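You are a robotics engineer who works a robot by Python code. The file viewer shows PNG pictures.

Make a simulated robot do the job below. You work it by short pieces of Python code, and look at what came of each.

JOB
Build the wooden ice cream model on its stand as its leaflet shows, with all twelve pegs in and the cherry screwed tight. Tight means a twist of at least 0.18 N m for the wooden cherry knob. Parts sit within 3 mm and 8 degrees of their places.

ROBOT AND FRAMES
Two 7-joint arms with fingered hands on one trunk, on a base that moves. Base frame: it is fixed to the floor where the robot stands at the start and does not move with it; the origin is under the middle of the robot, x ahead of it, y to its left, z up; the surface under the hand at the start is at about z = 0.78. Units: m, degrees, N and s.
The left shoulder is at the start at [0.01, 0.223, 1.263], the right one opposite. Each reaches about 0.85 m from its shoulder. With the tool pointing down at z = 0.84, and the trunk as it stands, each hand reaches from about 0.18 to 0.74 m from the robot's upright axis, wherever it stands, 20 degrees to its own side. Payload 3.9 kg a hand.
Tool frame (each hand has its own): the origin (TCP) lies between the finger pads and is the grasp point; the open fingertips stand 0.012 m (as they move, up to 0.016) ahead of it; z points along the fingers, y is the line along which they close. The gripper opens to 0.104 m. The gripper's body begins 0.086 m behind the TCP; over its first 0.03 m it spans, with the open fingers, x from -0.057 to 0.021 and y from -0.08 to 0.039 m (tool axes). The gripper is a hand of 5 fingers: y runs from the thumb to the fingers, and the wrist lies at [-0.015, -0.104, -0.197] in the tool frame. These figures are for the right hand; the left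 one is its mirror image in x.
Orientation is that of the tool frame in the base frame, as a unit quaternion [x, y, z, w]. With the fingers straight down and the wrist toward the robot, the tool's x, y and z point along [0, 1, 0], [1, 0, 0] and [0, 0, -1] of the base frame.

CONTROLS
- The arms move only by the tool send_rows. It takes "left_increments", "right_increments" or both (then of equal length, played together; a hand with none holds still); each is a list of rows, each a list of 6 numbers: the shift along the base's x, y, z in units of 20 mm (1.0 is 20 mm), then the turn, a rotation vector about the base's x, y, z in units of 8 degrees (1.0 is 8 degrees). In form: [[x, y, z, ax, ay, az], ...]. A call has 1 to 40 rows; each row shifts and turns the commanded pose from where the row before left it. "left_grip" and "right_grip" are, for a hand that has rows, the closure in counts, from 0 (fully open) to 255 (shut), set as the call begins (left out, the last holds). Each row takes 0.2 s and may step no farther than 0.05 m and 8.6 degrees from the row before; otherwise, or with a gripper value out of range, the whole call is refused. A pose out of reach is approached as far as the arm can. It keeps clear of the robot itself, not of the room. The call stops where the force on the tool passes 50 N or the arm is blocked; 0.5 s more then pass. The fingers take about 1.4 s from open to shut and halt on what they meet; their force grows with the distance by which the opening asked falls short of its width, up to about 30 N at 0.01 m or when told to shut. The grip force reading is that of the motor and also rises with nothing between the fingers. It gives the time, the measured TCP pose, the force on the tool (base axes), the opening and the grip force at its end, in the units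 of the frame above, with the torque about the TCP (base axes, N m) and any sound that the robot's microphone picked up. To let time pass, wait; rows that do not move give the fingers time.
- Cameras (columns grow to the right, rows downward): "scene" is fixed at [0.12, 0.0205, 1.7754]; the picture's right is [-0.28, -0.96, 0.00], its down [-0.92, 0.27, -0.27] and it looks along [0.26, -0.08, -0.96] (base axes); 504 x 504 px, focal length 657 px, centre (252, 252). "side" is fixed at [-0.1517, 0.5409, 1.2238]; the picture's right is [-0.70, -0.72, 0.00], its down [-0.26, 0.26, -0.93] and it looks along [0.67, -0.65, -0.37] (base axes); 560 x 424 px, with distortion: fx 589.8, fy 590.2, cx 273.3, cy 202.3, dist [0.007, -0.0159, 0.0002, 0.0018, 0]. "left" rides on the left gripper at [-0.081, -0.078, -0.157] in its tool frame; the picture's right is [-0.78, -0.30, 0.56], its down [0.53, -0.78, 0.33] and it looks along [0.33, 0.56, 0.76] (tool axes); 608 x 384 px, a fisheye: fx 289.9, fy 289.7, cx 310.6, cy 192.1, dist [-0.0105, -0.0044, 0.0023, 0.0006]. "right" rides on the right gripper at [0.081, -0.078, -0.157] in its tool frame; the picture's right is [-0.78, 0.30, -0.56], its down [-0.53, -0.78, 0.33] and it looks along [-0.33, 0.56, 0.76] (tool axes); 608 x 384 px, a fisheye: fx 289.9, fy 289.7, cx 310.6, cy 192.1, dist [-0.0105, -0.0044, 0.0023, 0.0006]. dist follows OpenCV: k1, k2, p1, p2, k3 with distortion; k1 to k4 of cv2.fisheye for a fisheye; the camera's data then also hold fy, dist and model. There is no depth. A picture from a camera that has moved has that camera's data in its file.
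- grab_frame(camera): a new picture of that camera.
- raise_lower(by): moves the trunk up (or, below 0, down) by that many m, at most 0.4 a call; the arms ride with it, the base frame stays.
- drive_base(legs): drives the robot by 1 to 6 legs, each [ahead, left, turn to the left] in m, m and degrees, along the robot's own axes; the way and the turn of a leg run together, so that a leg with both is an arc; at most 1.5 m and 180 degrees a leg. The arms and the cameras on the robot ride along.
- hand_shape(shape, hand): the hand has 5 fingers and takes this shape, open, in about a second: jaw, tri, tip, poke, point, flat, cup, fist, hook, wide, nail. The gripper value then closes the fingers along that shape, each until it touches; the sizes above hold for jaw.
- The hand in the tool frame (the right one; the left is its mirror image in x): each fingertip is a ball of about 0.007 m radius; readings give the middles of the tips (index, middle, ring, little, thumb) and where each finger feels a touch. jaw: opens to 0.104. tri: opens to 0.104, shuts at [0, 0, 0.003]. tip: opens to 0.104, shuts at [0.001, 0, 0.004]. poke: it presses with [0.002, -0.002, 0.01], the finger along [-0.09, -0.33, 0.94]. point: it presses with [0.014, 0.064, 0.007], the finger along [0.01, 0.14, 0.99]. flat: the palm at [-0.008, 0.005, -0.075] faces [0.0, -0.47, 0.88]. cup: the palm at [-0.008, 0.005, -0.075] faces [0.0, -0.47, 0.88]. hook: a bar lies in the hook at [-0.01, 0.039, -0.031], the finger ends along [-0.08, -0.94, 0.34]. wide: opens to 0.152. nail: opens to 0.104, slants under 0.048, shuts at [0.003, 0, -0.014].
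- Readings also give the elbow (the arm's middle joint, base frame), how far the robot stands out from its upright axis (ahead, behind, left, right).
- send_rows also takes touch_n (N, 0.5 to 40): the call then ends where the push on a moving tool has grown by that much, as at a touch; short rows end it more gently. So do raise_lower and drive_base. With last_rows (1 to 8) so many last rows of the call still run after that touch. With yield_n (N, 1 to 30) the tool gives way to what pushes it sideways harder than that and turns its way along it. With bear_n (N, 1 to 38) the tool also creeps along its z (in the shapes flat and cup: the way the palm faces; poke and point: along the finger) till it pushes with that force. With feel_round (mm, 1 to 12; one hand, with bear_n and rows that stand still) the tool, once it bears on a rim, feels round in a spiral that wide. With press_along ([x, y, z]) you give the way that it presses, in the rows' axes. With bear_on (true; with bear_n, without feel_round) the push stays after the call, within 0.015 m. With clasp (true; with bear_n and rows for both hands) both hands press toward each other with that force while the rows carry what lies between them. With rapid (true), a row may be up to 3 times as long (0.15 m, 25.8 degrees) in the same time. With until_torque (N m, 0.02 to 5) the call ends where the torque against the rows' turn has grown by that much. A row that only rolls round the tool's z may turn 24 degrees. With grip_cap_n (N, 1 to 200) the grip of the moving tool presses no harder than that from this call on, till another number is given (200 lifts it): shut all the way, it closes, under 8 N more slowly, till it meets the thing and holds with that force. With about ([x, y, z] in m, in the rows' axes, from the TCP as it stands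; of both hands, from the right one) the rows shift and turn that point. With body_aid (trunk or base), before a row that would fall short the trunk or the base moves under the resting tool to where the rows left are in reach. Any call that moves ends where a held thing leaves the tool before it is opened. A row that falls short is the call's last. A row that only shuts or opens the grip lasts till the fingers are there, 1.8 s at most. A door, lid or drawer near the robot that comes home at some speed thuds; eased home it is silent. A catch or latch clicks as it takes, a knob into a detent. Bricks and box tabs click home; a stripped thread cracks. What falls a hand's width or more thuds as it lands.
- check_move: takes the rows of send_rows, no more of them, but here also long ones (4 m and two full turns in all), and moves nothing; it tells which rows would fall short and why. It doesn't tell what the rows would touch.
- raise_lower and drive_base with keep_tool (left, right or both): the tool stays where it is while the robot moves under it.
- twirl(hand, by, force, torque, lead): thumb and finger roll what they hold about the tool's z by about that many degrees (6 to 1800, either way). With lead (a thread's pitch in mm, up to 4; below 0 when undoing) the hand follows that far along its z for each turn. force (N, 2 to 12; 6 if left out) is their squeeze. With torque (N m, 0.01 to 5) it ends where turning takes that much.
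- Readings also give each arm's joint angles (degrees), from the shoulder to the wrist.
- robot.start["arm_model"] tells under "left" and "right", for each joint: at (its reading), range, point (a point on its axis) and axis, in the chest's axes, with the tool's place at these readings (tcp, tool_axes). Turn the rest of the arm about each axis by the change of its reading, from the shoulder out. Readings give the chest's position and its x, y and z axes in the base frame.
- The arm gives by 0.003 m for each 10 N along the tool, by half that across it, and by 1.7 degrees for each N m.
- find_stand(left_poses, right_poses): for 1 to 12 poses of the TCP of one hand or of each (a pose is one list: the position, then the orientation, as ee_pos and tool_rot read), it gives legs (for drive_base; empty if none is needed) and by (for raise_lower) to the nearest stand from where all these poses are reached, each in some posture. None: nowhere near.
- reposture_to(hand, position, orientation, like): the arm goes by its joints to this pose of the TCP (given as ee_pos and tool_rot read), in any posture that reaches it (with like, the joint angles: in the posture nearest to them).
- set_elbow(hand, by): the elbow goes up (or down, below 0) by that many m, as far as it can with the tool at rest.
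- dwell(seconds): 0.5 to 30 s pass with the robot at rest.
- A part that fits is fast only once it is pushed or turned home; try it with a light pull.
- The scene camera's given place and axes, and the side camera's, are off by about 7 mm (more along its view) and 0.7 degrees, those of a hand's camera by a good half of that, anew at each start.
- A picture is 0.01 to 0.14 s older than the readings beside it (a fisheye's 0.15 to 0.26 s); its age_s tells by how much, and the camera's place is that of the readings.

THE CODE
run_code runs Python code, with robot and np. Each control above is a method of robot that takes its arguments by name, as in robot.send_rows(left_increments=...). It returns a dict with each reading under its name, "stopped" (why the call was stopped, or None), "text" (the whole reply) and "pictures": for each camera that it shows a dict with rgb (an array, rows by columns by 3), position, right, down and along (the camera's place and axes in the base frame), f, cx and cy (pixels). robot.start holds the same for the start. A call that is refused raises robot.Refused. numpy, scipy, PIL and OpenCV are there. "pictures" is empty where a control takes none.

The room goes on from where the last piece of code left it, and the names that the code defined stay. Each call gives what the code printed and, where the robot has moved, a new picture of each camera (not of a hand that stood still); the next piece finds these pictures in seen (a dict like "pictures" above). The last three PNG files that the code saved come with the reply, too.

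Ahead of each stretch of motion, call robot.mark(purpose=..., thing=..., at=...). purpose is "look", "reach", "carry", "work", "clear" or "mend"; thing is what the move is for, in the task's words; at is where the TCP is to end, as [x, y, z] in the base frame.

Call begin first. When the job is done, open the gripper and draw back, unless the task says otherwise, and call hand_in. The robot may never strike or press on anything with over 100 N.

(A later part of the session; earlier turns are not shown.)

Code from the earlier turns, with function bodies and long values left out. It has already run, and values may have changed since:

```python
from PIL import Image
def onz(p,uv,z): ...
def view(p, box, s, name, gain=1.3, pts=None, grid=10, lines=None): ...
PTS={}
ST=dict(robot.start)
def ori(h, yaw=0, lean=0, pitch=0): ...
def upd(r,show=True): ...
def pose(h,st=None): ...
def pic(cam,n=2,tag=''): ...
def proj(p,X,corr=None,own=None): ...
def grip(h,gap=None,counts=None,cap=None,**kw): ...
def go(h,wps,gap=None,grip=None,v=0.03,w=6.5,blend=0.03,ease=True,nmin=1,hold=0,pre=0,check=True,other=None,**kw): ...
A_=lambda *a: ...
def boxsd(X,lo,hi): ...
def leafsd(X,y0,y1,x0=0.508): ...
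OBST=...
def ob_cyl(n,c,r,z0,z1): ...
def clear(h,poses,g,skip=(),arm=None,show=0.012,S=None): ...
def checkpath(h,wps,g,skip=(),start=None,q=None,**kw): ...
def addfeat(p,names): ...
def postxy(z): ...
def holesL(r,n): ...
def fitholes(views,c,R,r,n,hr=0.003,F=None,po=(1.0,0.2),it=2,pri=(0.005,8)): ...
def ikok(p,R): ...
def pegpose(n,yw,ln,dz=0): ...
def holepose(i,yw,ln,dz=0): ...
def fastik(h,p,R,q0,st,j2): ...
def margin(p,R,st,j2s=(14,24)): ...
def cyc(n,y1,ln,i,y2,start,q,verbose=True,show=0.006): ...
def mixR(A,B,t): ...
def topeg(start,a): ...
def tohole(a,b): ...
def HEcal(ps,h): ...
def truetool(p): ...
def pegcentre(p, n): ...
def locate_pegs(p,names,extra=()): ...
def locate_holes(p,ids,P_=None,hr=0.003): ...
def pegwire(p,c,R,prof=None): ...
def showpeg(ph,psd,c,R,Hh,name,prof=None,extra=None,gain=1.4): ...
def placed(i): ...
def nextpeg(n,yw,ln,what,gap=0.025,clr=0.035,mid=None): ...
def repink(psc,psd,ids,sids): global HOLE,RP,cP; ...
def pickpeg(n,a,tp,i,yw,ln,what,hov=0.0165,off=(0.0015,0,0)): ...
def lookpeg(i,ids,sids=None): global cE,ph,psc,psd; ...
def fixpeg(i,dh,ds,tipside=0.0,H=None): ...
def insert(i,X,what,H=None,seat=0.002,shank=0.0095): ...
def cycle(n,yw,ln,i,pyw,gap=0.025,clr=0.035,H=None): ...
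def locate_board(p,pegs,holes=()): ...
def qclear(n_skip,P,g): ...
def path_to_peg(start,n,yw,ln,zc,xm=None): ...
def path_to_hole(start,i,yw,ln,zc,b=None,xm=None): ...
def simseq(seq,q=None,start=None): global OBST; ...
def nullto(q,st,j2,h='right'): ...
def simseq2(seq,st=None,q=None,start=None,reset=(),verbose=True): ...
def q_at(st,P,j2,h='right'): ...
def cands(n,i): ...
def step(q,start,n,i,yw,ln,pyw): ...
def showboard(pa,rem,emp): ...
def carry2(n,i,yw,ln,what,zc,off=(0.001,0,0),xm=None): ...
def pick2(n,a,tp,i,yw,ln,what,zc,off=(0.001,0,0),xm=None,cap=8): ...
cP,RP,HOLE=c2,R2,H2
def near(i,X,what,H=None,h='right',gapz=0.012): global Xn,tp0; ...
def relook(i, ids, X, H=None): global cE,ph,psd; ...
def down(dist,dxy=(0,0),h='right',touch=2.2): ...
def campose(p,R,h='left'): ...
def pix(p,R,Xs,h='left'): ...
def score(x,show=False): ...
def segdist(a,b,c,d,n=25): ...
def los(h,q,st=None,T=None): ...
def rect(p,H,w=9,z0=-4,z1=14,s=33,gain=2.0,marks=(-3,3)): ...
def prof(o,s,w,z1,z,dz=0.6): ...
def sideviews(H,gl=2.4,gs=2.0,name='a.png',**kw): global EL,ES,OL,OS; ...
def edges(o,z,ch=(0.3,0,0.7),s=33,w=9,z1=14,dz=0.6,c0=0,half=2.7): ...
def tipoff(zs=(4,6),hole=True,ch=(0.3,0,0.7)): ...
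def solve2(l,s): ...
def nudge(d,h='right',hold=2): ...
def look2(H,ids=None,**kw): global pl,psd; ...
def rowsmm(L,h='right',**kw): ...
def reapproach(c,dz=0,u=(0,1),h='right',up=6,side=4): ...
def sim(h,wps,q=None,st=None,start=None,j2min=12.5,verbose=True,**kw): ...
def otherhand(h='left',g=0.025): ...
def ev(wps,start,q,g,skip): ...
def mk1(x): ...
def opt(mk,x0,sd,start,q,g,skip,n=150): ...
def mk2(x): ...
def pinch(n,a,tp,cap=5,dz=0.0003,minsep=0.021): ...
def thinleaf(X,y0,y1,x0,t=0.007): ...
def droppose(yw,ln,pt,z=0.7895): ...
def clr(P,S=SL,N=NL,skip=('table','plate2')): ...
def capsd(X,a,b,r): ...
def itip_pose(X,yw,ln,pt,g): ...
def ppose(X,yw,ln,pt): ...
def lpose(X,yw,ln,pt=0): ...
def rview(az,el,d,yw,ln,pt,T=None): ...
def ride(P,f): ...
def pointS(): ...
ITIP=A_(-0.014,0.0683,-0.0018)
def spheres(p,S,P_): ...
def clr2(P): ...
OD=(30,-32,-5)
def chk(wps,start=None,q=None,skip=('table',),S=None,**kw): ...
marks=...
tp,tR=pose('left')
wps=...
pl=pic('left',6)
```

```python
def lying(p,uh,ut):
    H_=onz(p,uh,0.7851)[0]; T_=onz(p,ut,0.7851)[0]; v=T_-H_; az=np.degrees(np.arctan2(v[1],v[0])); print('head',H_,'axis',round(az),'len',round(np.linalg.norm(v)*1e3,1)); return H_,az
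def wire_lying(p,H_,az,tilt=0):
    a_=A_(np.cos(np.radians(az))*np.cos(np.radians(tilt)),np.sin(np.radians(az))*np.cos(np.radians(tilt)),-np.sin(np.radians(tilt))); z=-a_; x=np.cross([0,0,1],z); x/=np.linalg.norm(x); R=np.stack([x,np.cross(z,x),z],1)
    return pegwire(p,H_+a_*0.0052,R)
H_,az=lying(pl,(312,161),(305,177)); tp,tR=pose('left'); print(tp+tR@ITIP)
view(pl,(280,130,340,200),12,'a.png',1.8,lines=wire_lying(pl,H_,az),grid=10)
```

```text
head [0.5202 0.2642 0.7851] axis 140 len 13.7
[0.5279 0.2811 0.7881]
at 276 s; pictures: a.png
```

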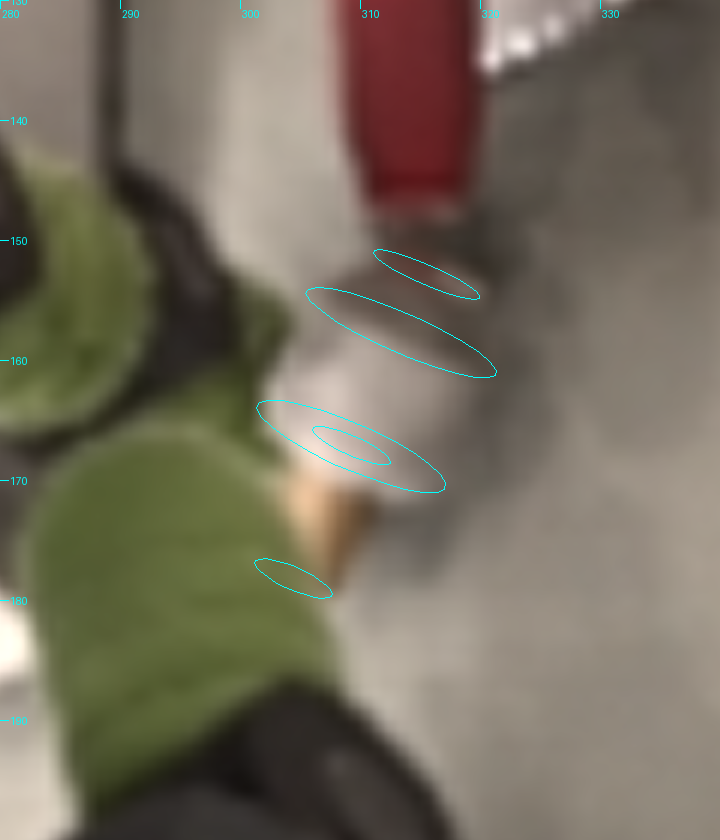

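```python
a_=A_(-0.766,0.643,0); n_=A_(-0.643,-0.766,0)
def fp(s,al=0.0028,z=0.7888): X=H_+n_*s+a_*al; X[2]=z; return X
wps=[ppose(fp(-0.014),26,-10,1),ppose(fp(-0.004),25,-2,2),ppose(fp(0.012),25,0,2),ppose(fp(0.031,0.002),25,0,2)]
chk(wps,skip=('table','dp'))
r=go('left',wps,v=0.0028,w=2,blend=0.001,touch_n=2.5,ease=True,hold=3)
pl=pic('left',6); view(pl,(250,110,390,250),7,'a.png',1.5,pts=proj(pl,marks),grid=10)
```

```text
sim end q [ 31.  20. -69.  99.   1. -88.  84.] elbow [0.17  0.451 0.996] | min elbow edge y 0.359 at x 0.21 min wrist y 0.183 limit margin [ 97  38  76  45 161  19  88]
   clear: [('pen', 8.7, 'index', 4), ('pots', 13.4, 'thumb', 0)]
t 281.3 left [0.4306 0.2257 0.7903] yaw/lean/pitch [24.66 -0.1   1.97] F [-0.2, -0.7, -0.5] T [0.04, -0.02, 0.0] gap 0.0 gf 0.0 
   q [30.7, 20.3, -68.9, 99.1, 0.9, -88.2, 83.8] elbow [0.1717, 0.4494, 0.9978] stopped None
   > left_mean force: [-0.22, -0.14, 0.0]
   > right_mean force: [0.05, -0.09, 0.26]
   > left joints allow a turn about the tool's z of: [240.0, -50.0]
   > stops so far: 1
at 281 s; pictures: scene, left, side, a.png
```

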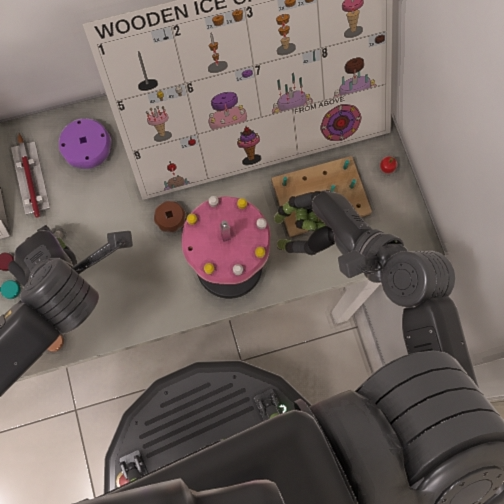

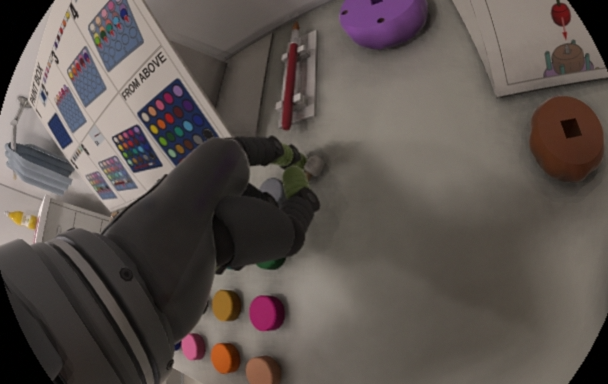

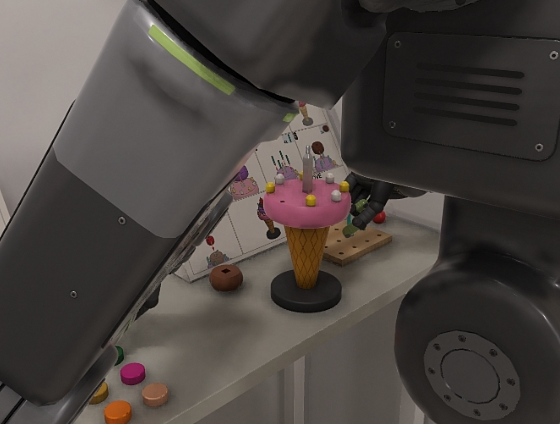

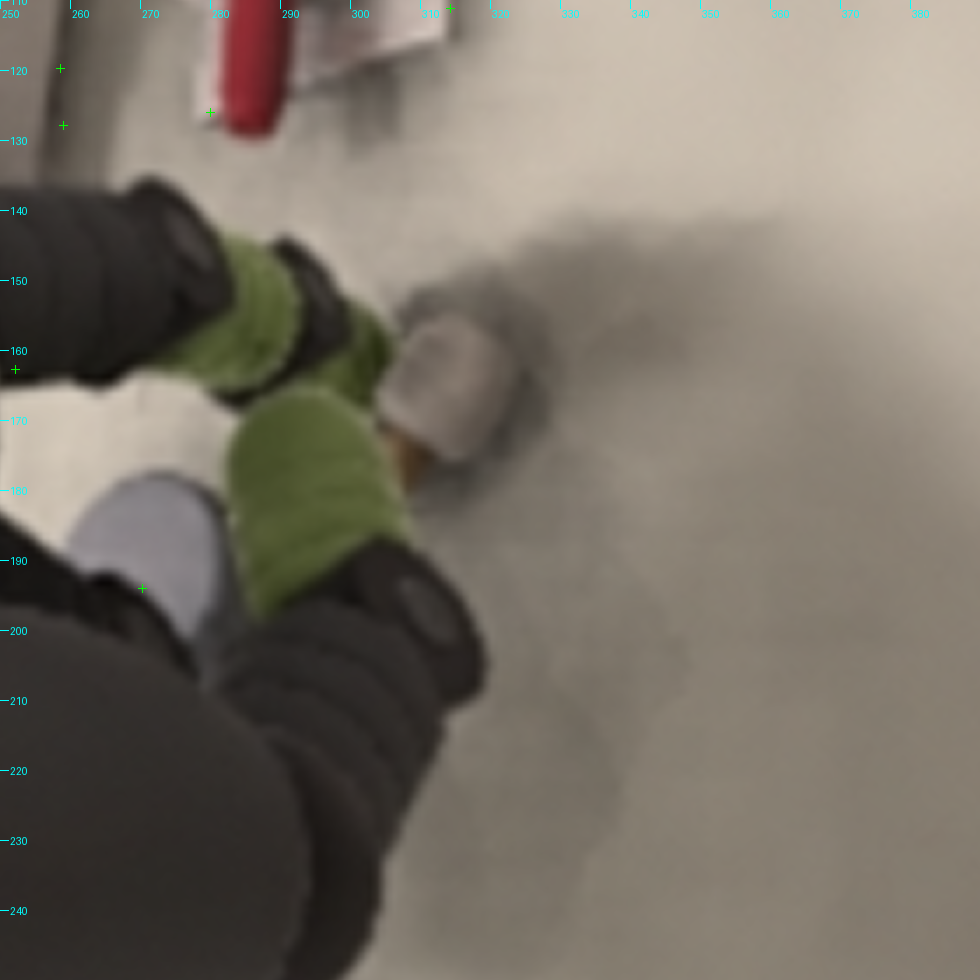

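```python
H_,az=lying(pl,(314,165.5),(305.5,179)); OBST.pop('dp')
pc,Rc=pose('left'); pre=lpose((H_[0],H_[1],0.83),az-90,-10)
wps=[(pc+[0.003,0.003,0.012],Rc),(pc+[0.02,0.003,0.045],ori('left',33,-3,0))]
chk(wps)
robot.mark(purpose='mend',thing='fallen white peg',at=list(pre[0]-[0,0,0.04]))
go('left',wps,v=0.015,blend=0.005)
clear('left',[pose('left')],0.104,show=0.03)
r=upd(robot.hand_shape(shape='tip',hand='left'),False)
checkpath('left',[pre],0.06)
go('left',[pre],gap=0.024,v=0.012,w=3.5,hold=4,nmin=6)
pl=pic('left',8); psc=pic('scene',6)
view(pl,(250,170,390,310),7,'a.png',1.5,lines=wire_lying(pl,H_,az),grid=10)
```

```text
head [0.4894 0.2286 0.7851] axis 143 len 12.3
sim end q [  35.   15.  -66.   98.    1. -101.   85.] elbow [0.197 0.429 1.005] | min elbow edge y 0.359 at x 0.20 min wrist y 0.176 limit margin [ 97  38  78  44 162  14  87]
   clear: ('pots', 16)
t 282.7 left [0.4501 0.2271 0.8343] yaw/lean/pitch [32.97 -3.07  0.1 ] F [-0.4, 0.2, -0.4] T [-0.03, -0.01, -0.02] gap 0.0 gf 0.1 
   q [35.1, 15.5, -66.7, 98.6, 1.0, -100.8, 85.4] elbow [0.1999, 0.4302, 1.0043] stopped None
   > left joints allow a turn about the tool's z of: [250.0, -30.0]
   > stops so far: 1
   clear: ('pen', 35)
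sim end q [  42.    3.  -64.   75.    3. -109.   93.] elbow [0.244 0.363 1.027] | min elbow edge y 0.292 at x 0.24 min wrist y 0.133 limit margin [102  26  81  48 161   6  79]
   clear: ('pen', 27)
t 286.4 left [0.4915 0.2291 0.8346] yaw/lean/pitch [52.63 -9.69 -0.36] F [-0.1, 0.3, 0.3] T [0.0, 0.0, 0.01] gap 0.0225 gf 0.0 
   q [40.5, 2.3, -61.6, 76.2, -0.6, -109.6, 91.5] elbow [0.2392, 0.3596, 1.0193] stopped None
   > left_mean force: [0.09, -0.4, 0.15]
   > right_mean force: [0.08, 0.09, -0.01]
   > left joints allow a turn about the tool's z of: [180.0, -20.0]
   > stops so far: 1
at 286 s; pictures: scene, left, side, a.png
```

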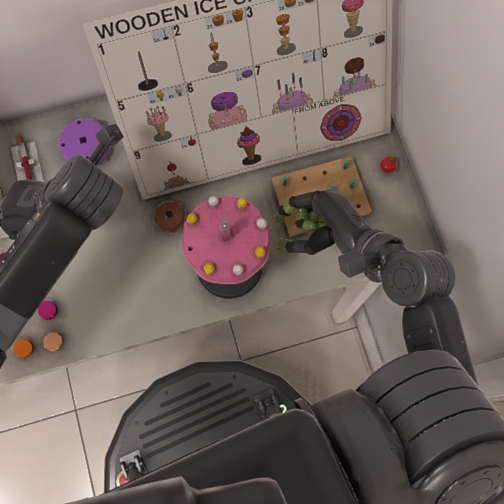

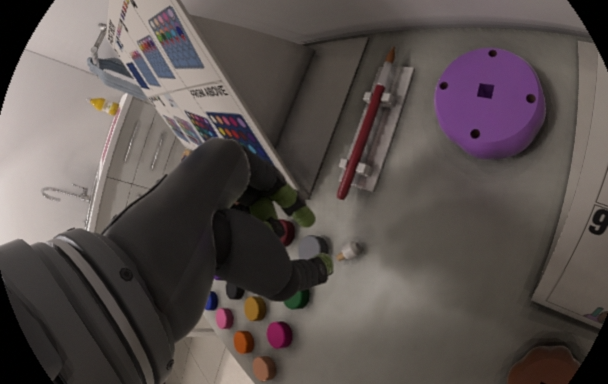

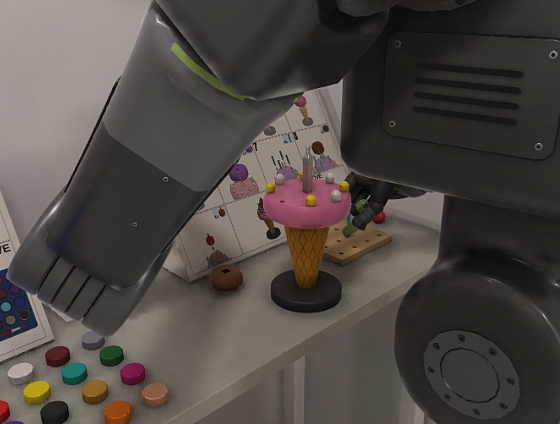

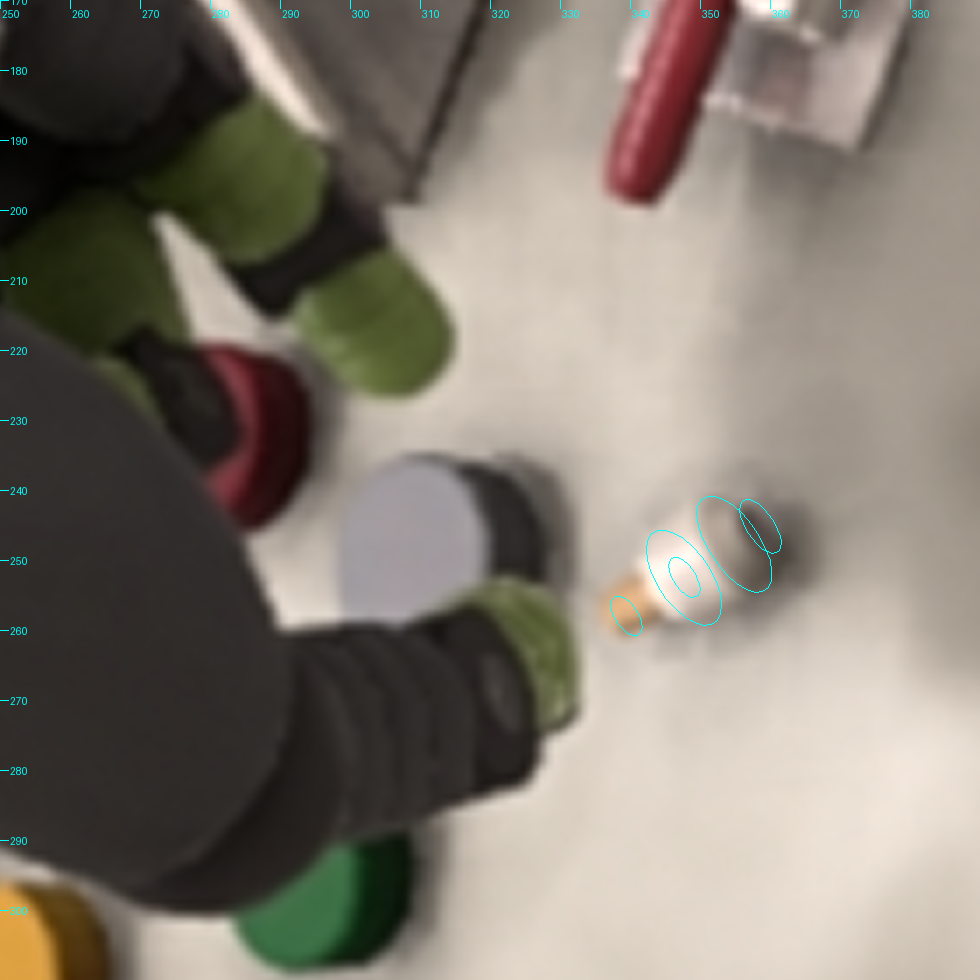

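```python
PUH=[PTS['pu%d'%i] for i in range(4)]
locate_holes(pl,[0,1,2,3],PUH); tp,tR=truetool(pl); print((tp-pose('left')[0])*1e3)
H2_,az2=lying(pl,(351.8,249.3),(338.7,257.3))
view(pl,(328,230,372,270),24,'a.png',1.15,lines=wire_lying(pl,H2_,az2),grid=5)
```

```text
own [ 0.9  0.4 -1.8] [ 0.12  0.11 -0.01] {0: 0.2, 1: 0.1, 2: 0.1, 3: 0.2}
[0.0593 0.2201 0.4264]
head [0.4898 0.2274 0.7851] axis 140 len 14.7
at 286 s; pictures: a.png
```

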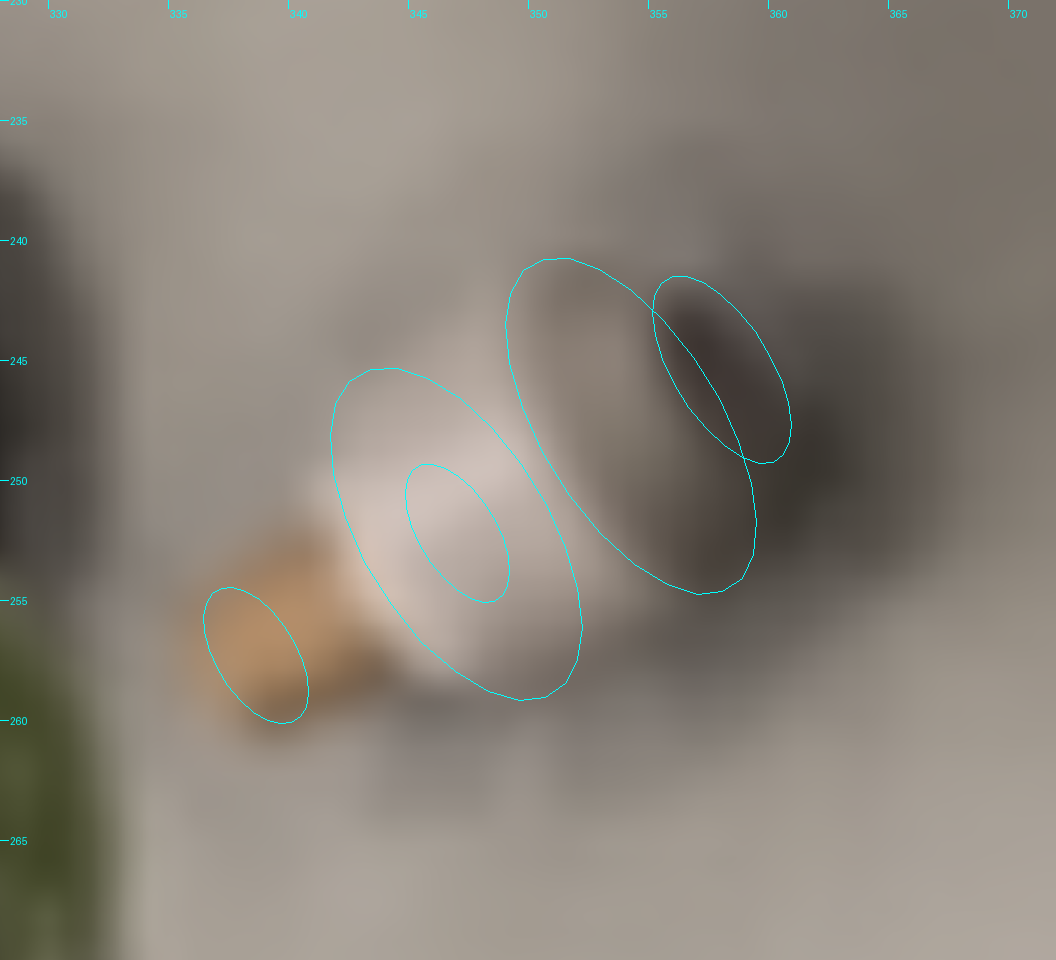

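```python
Rg=ori('left',50,-10); Xg=H2_+A_(-0.766,0.643,0)*0.0005; Xg[2]=0.7868
g0=Xg-Rg@A_(-0.001,-0.0004,0.0037)-(tp-pose('left')[0])
go('left',[(g0+[0,0,0.015],Rg),(g0+[0,0,0.004],Rg)],v=0.012,blend=0.003)
r=go('left',[(g0-[0,0,0.0008],Rg)],v=0.0008,ease=False,touch_n=1.3,hold=2)
pl=pic('left',6); view(pl,(280,200,350,280),12,'a.png',1.5,lines=wire_lying(pl,H2_,az2),grid=10)
```

```text
t 287.8 left [0.4899 0.2271 0.7936] yaw/lean/pitch [ 49.96 -10.02  -0.01] F [-0.4, 0.0, 0.8] T [-0.01, -0.02, 0.01] gap 0.0225 gf 0.1 
   q [39.0, 2.1, -64.2, 71.1, -0.5, -102.8, 92.3] elbow [0.231, 0.36, 1.0148] stopped None
   > left joints allow a turn about the tool's z of: [170.0, -40.0]
   > stops so far: 1
t 289.1 left [0.4882 0.228  0.7926] yaw/lean/pitch [49.95 -9.95 -0.16] F [0.4, 0.7, 1.9] T [0.03, -0.02, -0.01] gap 0.0226 gf 0.1 
   q [38.8, 2.1, -64.3, 71.0, -0.6, -102.6, 92.4] elbow [0.2332, 0.3542, 1.0164] stopped stopped in row 4 (left hand): the force on the tool changed by as much as was asked; the commanded pose now lies on the row's line, as far along as the tool got
   > left_touch: [[-0.0024, 0.021, 0.0126], -, -, -, -]
   > left joints allow a turn about the tool's z of: [170.0, -40.0]
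   > stops so far: 1
   > stopped in row 4 (left hand): the force on the tool changed by as much as was asked; the commanded pose now lies on the row's line, as far along as the tool got
at 289 s; pictures: scene, left, side, a.png
```

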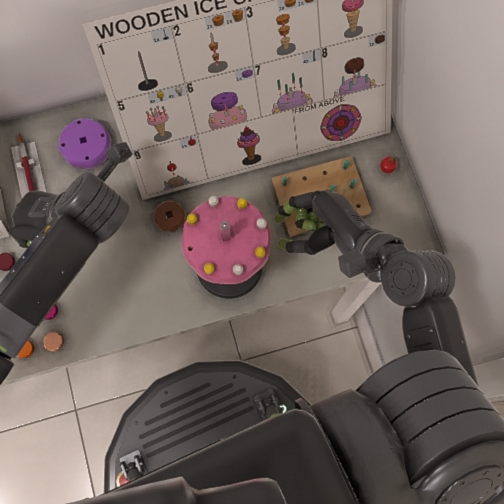

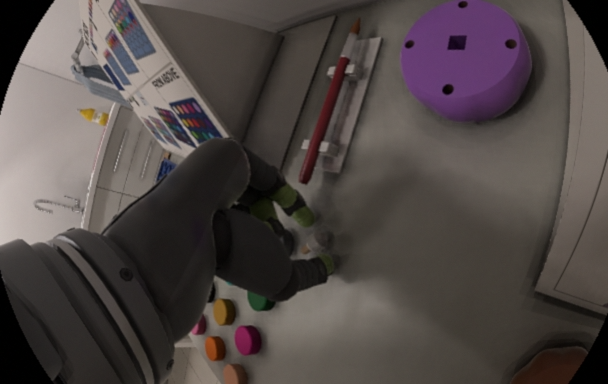

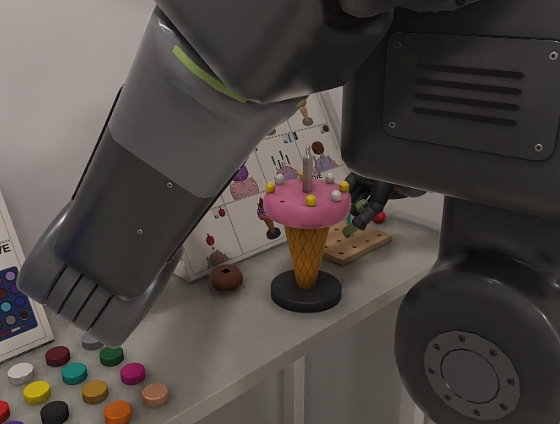

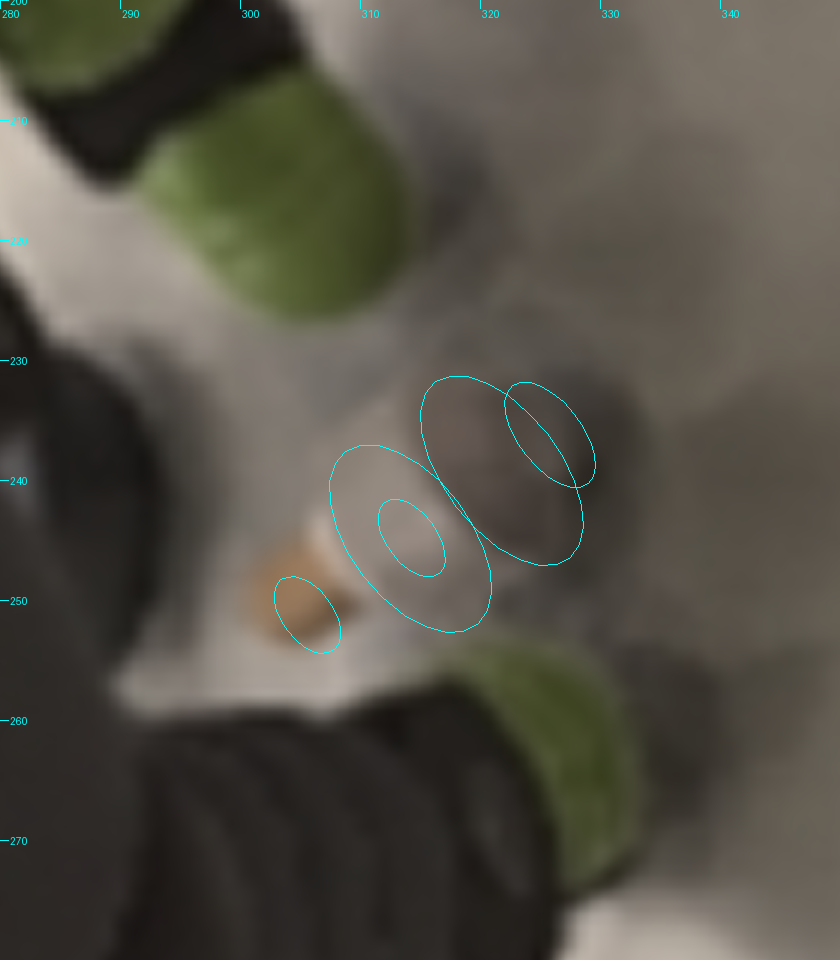

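```python
r=grip('left',counts=255,cap=5); T=np.array(r['left_fingertips']); print(np.linalg.norm(T[0]-T[4]))
pl=pic('left',6); view(pl,(280,200,350,280),12,'a.png',1.8,lines=wire_lying(pl,H2_,az2),grid=10)
```

```text
t 290.6 left [0.4883 0.2279 0.7928] yaw/lean/pitch [ 49.96 -10.02  -0.01] F [-0.1, 0.0, 0.2] T [0.0, -0.01, -0.03] gap 0.008 gf 5.0 
   q [38.8, 2.1, -64.2, 71.0, -0.5, -102.6, 92.4] elbow [0.2274, 0.3582, 1.013] stopped None
   > left_mean force: [0.05, 0.31, 1.2]
   > left_touch: [[-0.0016, 0.006, 0.0068], -, -, -, [-0.0004, -0.007, 0.0037]]
   > right_mean force: [0.08, 0.13, -0.08]
   > left joints allow a turn about the tool's z of: [170.0, -40.0]
   > stops so far: 1
   tips [[-0.0007, 0.0102, 0.0035], [0.009, -0.0028, -0.0517], [0.0247, -0.0064, -0.0604], [0.0356, -0.0079, -0.0661], [0.0005, -0.0131, 0.0035]]
0.023330880823492287
at 291 s; pictures: scene, left, side, a.png
```

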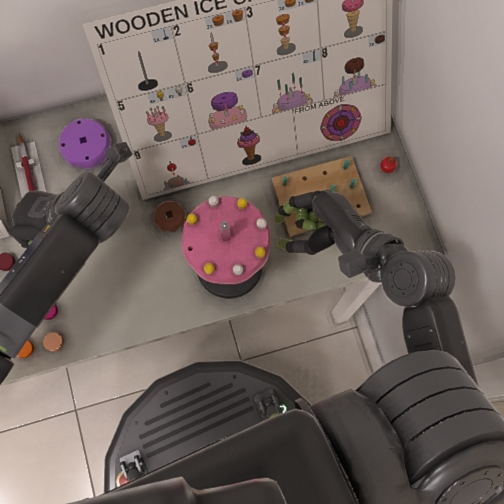

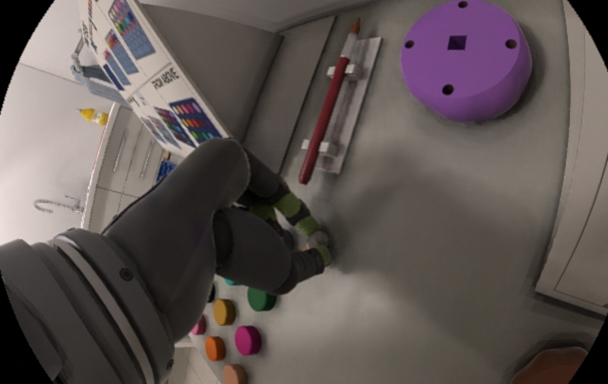

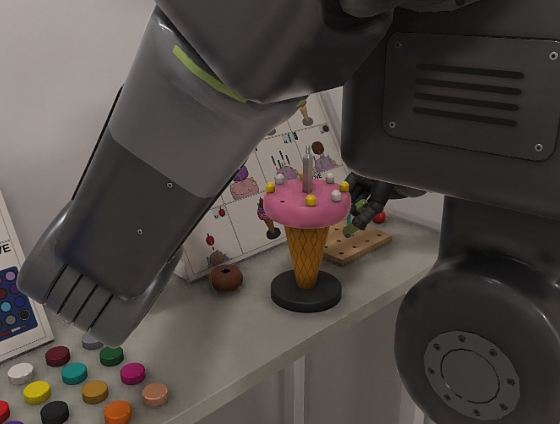

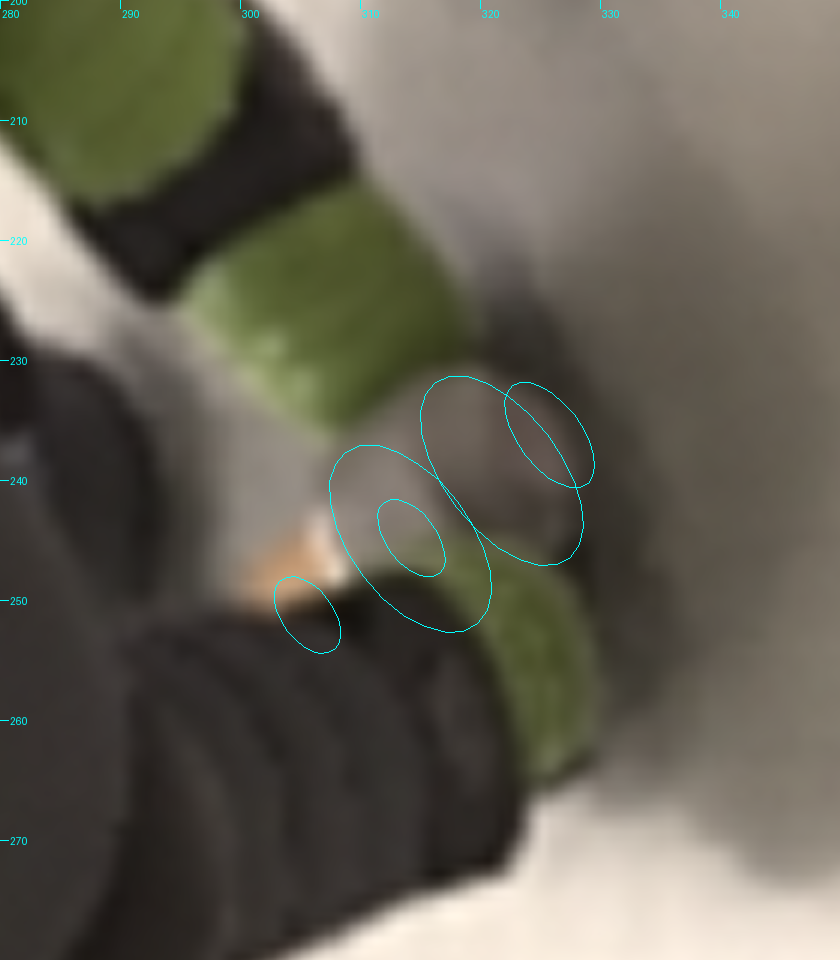

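```python
pc,Rc=pose('left'); a_t=Rc.T@A_(-0.766,0.643,0.0); print(a_t)
HEADT=A_(-0.001,-0.0008,0.0058); TIPT=HEADT+a_t*0.0145
otherhand('right',0.022)
def place_left(yw,ln,hgt,pt=0): R=ori('left',yw,ln,pt); return HOLE[2]+[0,0,hgt]-R@TIPT,R
for yw in (-25,-10,5,20):
    b=place_left(yw,80,0.011); e=place_left(yw,80,-0.0065)
    wps=[(pc+[0,0,0.03],Rc),(A_(0.455,0.2,0.875),ori('left',32,12,-5)),(A_(0.41,0.13,0.945),ori('left',yw+8,58,-3)),(b[0]+[0,0.025,0.02],b[1]),(b[0]+[0,0,0.008],b[1]),b]
    print(yw,b[1]@a_t); q,o=checkpath('left',wps+[e],0.012,blend=0.012,skip=('table','pink')); clear('left',[e],0.022,show=0.015)
```

```text
[ 0.9849 -0.0004  0.174 ]
-25 [-0.0005 -0.0001 -1.0001]
sim end q [  75.   21. -128.   95.   71.   33.   81.] elbow [0.299 0.476 1.169] | min elbow edge y 0.300 at x 0.25 min wrist y 0.135 limit margin [88 27 18 26 81  9 73]
   clear: [('peg1', 6.7, 'index', 36)]
   clear: [('pink', 0.2, 'ttip', 0), ('peg1', 3.6, 'index', 0)]
-10 [-0.0005 -0.0002 -1.0001]
sim end q [ 31.  31. -77. 105.  27.  -1.  95.] elbow [0.151 0.508 1.018] | min elbow edge y 0.300 at x 0.25 min wrist y 0.135 limit margin [ 97  27  70  24 135   9  72]
   clear: [('peg1', 11.2, 'itip', 35)]
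   clear: [('pink', 0.0, 'ttip', 0), ('peg1', 6.6, 'itip', 0), ('peg3', 14.2, 'ttip', 0)]
5 [-0.0004 -0.0004 -1.0001]
sim end q [ 11.  26. -61. 111. -14. -14. 121.] elbow [0.068 0.47  0.968] | min elbow edge y 0.300 at x 0.25 min wrist y 0.135 limit margin [ 77  27  74  22 150   9  50]
   clear: ('peg1', 14)
   clear: [('pink', 0.0, 'ttip', 0), ('peg1', 10.1, 'itip', 0), ('peg3', 10.2, 'ttip', 0)]
20 [-0.0003 -0.0005 -1.0001]
sim end q [  7.  23. -66. 114. -49. -31. 149.] elbow [0.047 0.448 0.956] | min elbow edge y 0.300 at x 0.25 min wrist y 0.135 limit margin [ 73  27  74  19 115   9  23]
   clear: ('peg3', 12)
   clear: [('pink', 0.0, 'ttip', 0), ('peg3', 7.2, 'ttip', 0), ('peg1', 14.7, 'itip', 0)]
at 291 s; pictures: none, as the robot has not moved
```

```python
yw=8; b=place_left(yw,80,0.011)
wps=[(pc+[0,0,0.03],Rc),(A_(0.455,0.2,0.875),ori('left',32,12,-5)),(A_(0.41,0.13,0.945),ori('left',yw+6,58,-3)),(b[0]+[0,0.025,0.02],b[1]),(b[0]+[0,0,0.008],b[1]),b]
robot.mark(purpose='carry',thing='white peg',at=list(place_left(yw,80,-0.0065)[0]))
go('left',wps,v=0.02,w=5.5,blend=0.008,hold=3)
pl=pic('left',8); pr=pic('right',8); psd=pic('side',8); psc=pic('scene',6)
view(pl,(250,150,450,330),5,'a.png',1.4,pts=proj(pl,np.array(HOLE)),grid=20)
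view(pr,(20,90,220,260),5,'b.png',1.4,pts=proj(pr,np.array(HOLE)),grid=20)
```

```text
t 296.2 left [0.3644 0.0375 0.9636] yaw/lean/pitch [ 7.71 79.77  0.  ] F [0.3, 1.3, 0.4] T [0.01, -0.03, -0.02] gap 0.0068 gf 5.2 
   q [6.4, 23.7, -56.7, 115.3, -8.4, -18.2, 110.7] elbow [0.0477, 0.4545, 0.9602] stopped None
   > left_mean force: [-0.15, 0.12, -0.14]
   > left_touch: [[-0.0009, 0.0047, 0.0049], -, -, -, [-0.0011, -0.0065, 0.0038]]
   > right_mean force: [0.01, 0.45, 0.32]
   > left joints allow a turn about the tool's z of: [310.0, -140.0]
   > stops so far: 1
at 296 s; pictures: scene, left, side, a.png, b.png
```

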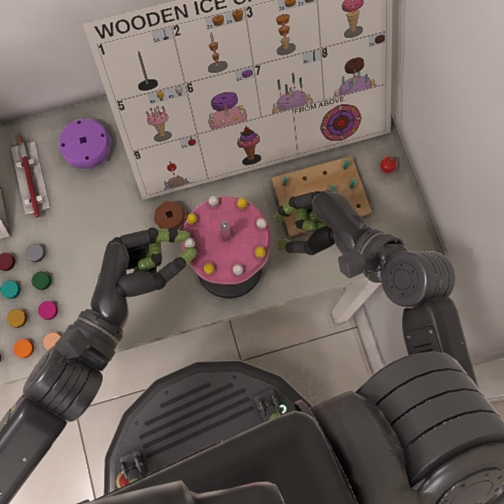

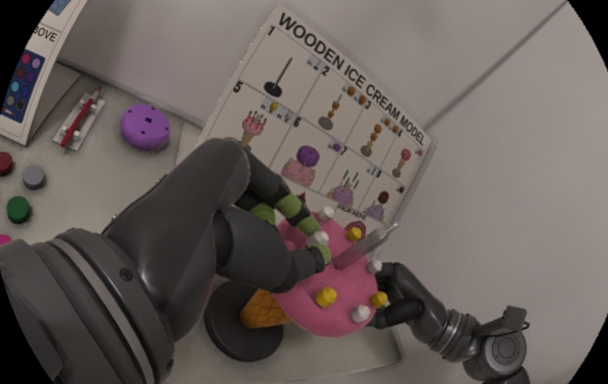

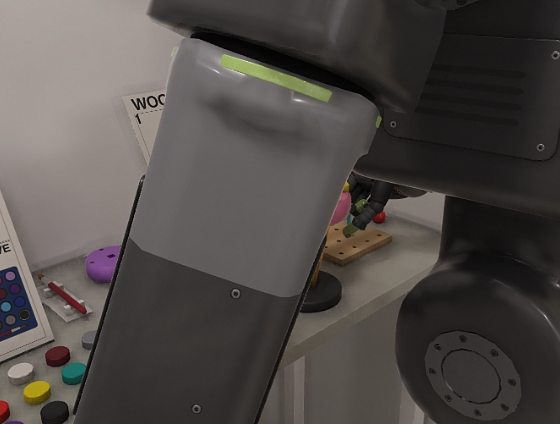

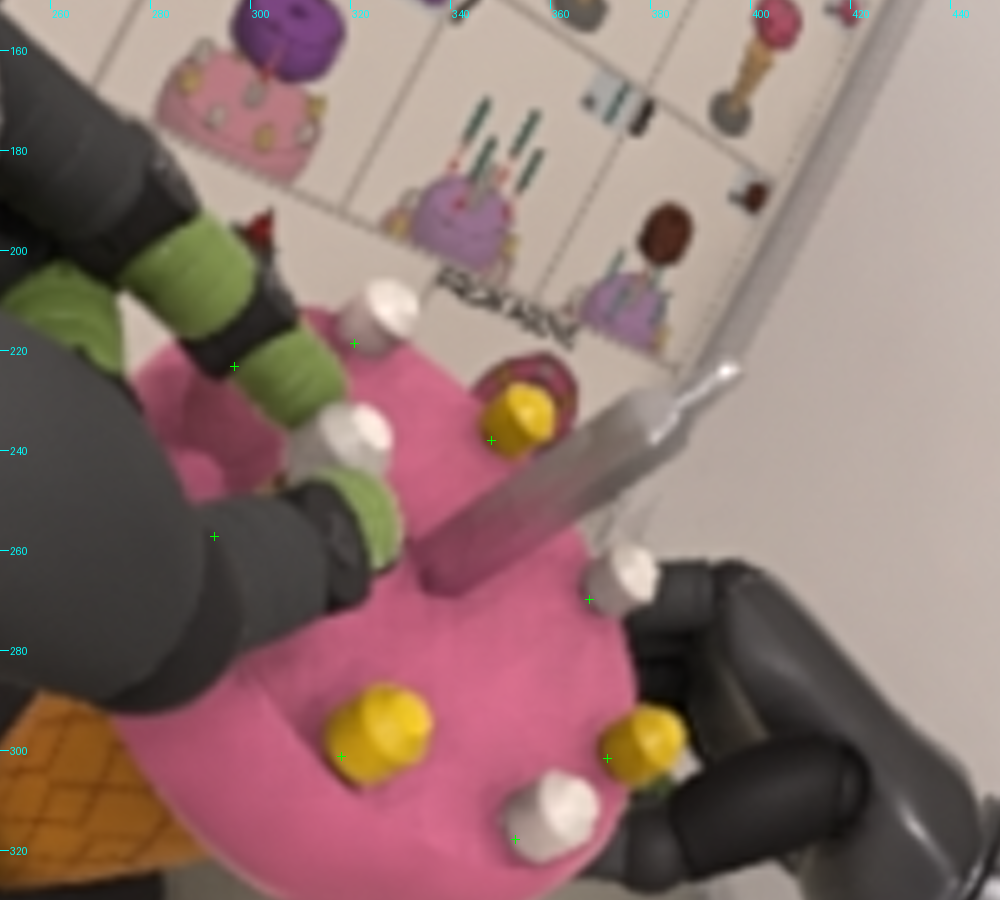

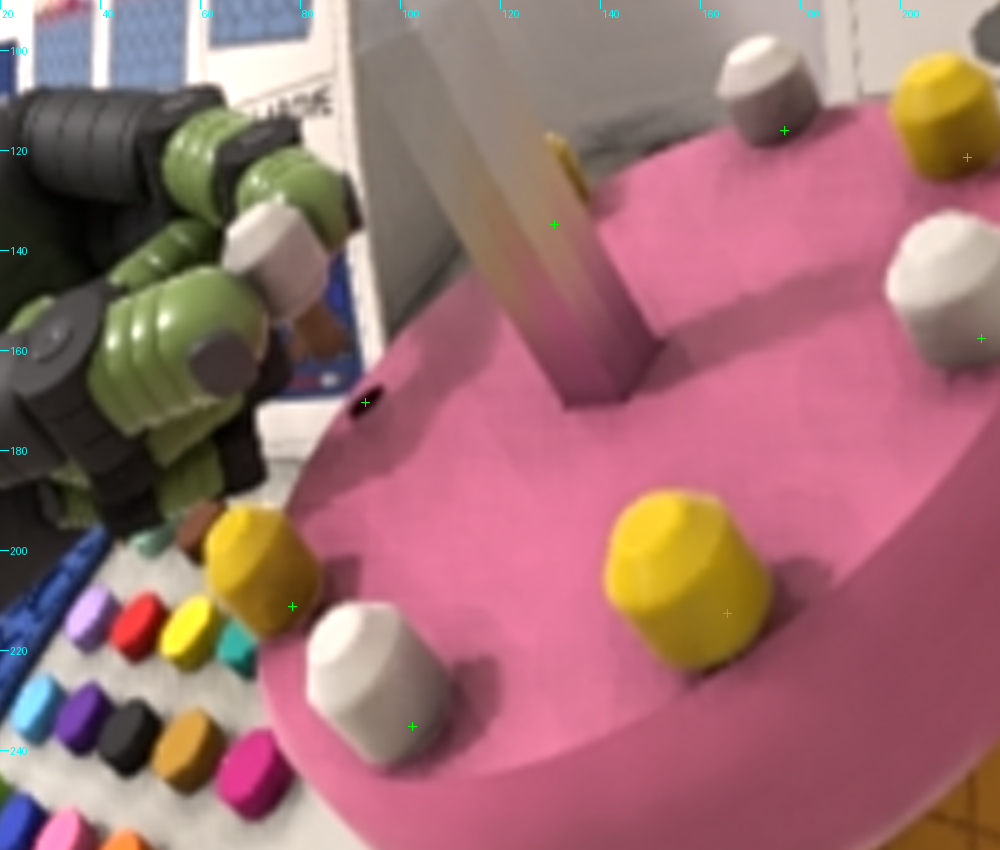

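```python
pr['own']=np.zeros(6); locate_holes(pr,[2])
tp,tR=pose('left'); cE=tp+tR@(HEADT+a_t*0.005); print((cE-HOLE[2])*1e3)
showpeg(pr,psc,cE,np.eye(3),HOLE[2],'a.png',gain=1.2)
im,o,e,s,w,z1=rect(pr,HOLE[2],w=12,z0=-4,z1=36,s=22,gain=1.2); im.save('b.png'); print(e)
```

```text
own [0.3 0.3 0.3] [-0.03  0.04 -0.02] {2: 0.0}
[-0.8007  0.5511 19.5419]
[ 0.881  -0.4732  0.    ]
at 296 s; pictures: a.png, b.png
```

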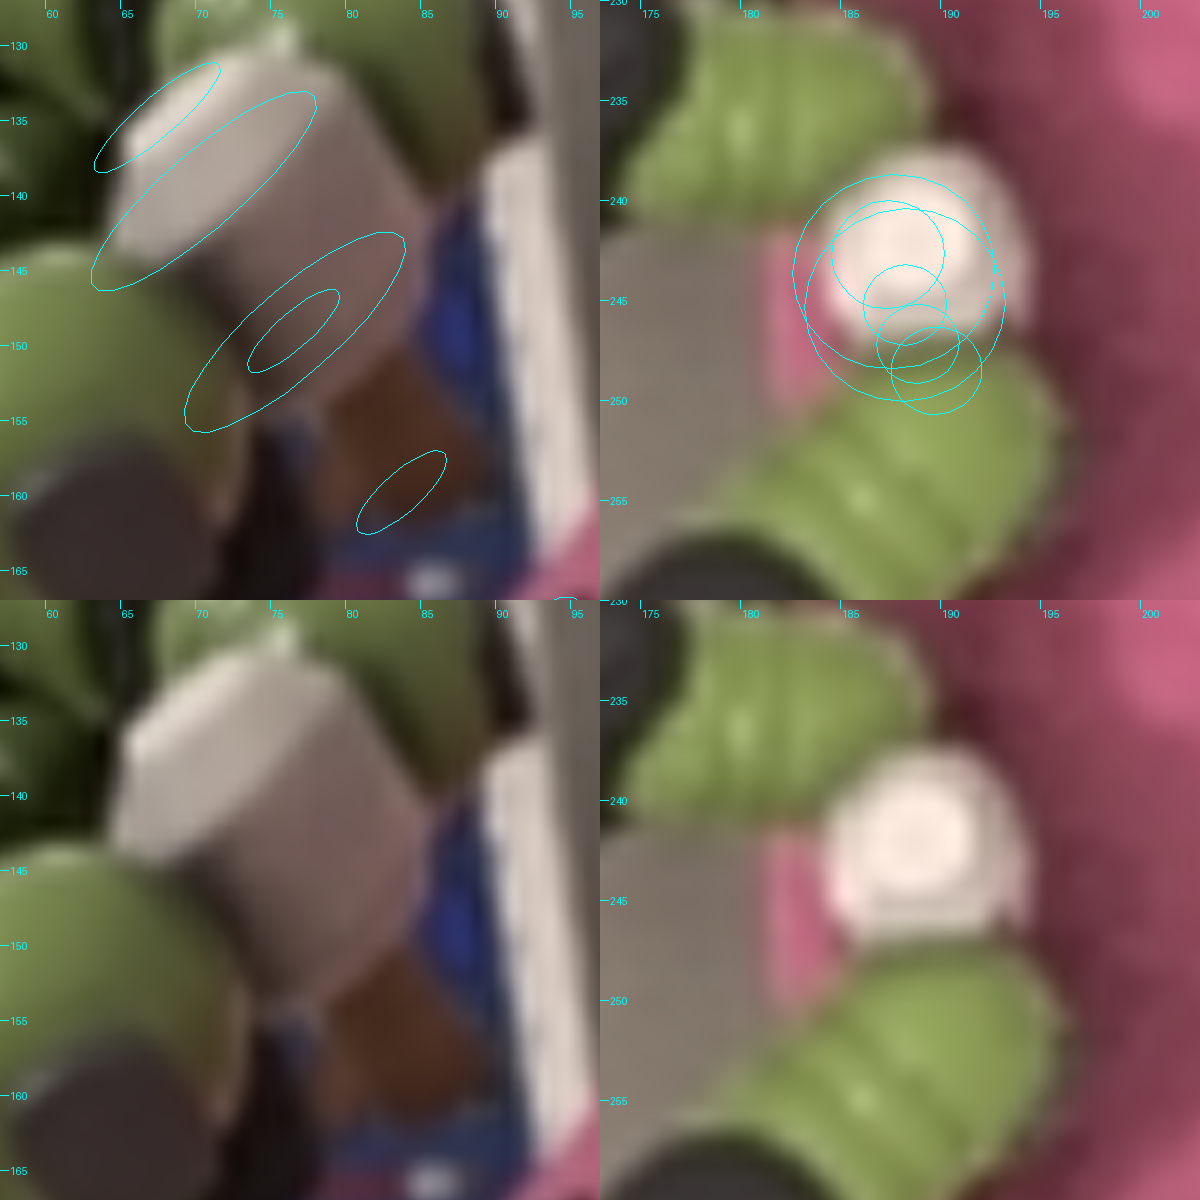

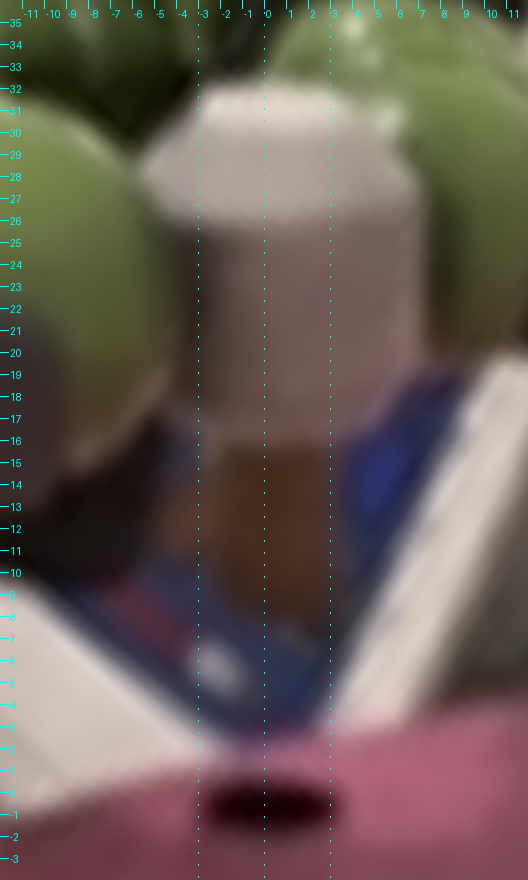

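```python
def off2(du,lat,zb):
    c=onz(psc,proj(psc,cE)[0]+du,HOLE[2][2]+zb/1e3)[0]; dy=(c[1]-HOLE[2][1])*1e3; dx=(lat-e[1]*dy)/e[0]; print('scene',np.round((c-HOLE[2])*1e3,2),'-> dx,dy',round(dx,2),round(dy,2)); return np.array([dx,dy]),c
d,c=off2((1.45,-1.05),0.3,19.4)
robot.mark(purpose='work',thing='white peg',at=list(pose('left')[0]+[-d[0]/1e3,-d[1]/1e3,-0.016]))
rowsmm([[-d[0]/2,-d[1]/2,-2.5]]*2+[[0,0,-2.6],[0,0,0],[0,0,0]],'left')
def look3(zb):
    global pr,psc,cE
    own=pr['own']; pr=pic('right',10); pr['own']=own; psc=pic('scene',10); cE=HOLE[2]+[0,0,zb/1e3]
    i1,o,e_,s,w,z1=rect(pr,HOLE[2],w=10,z0=-4,z1=26,s=28,gain=1.5); u=proj(psc,cE)[0]
    i2=view(psc,(u[0]-10,u[1]-12,u[0]+10,u[1]+8),30,None,1.1,lines=pegwire(psc,cE,np.eye(3))[2:],grid=2)
    im=Image.new('RGB',(1165,840)); im.paste(i1,(0,0)); im.paste(i2,(565,0)); im.save('a.png'); return o
o=look3(11.8)
```

```text
scene [ 0.08 -1.62 19.4 ] -> dx,dy -0.53 -1.62
t 297.3 [0.3648, 0.0394, 0.9556] [5.9, 23.7, -56.4, 114.0, -8.6, -16.6, 110.5] F [0.1, 0.1, -0.7] [-0.52, 0.5, 0.18] gf 5.2 None
at 297 s; pictures: scene, left, side, a.png
```

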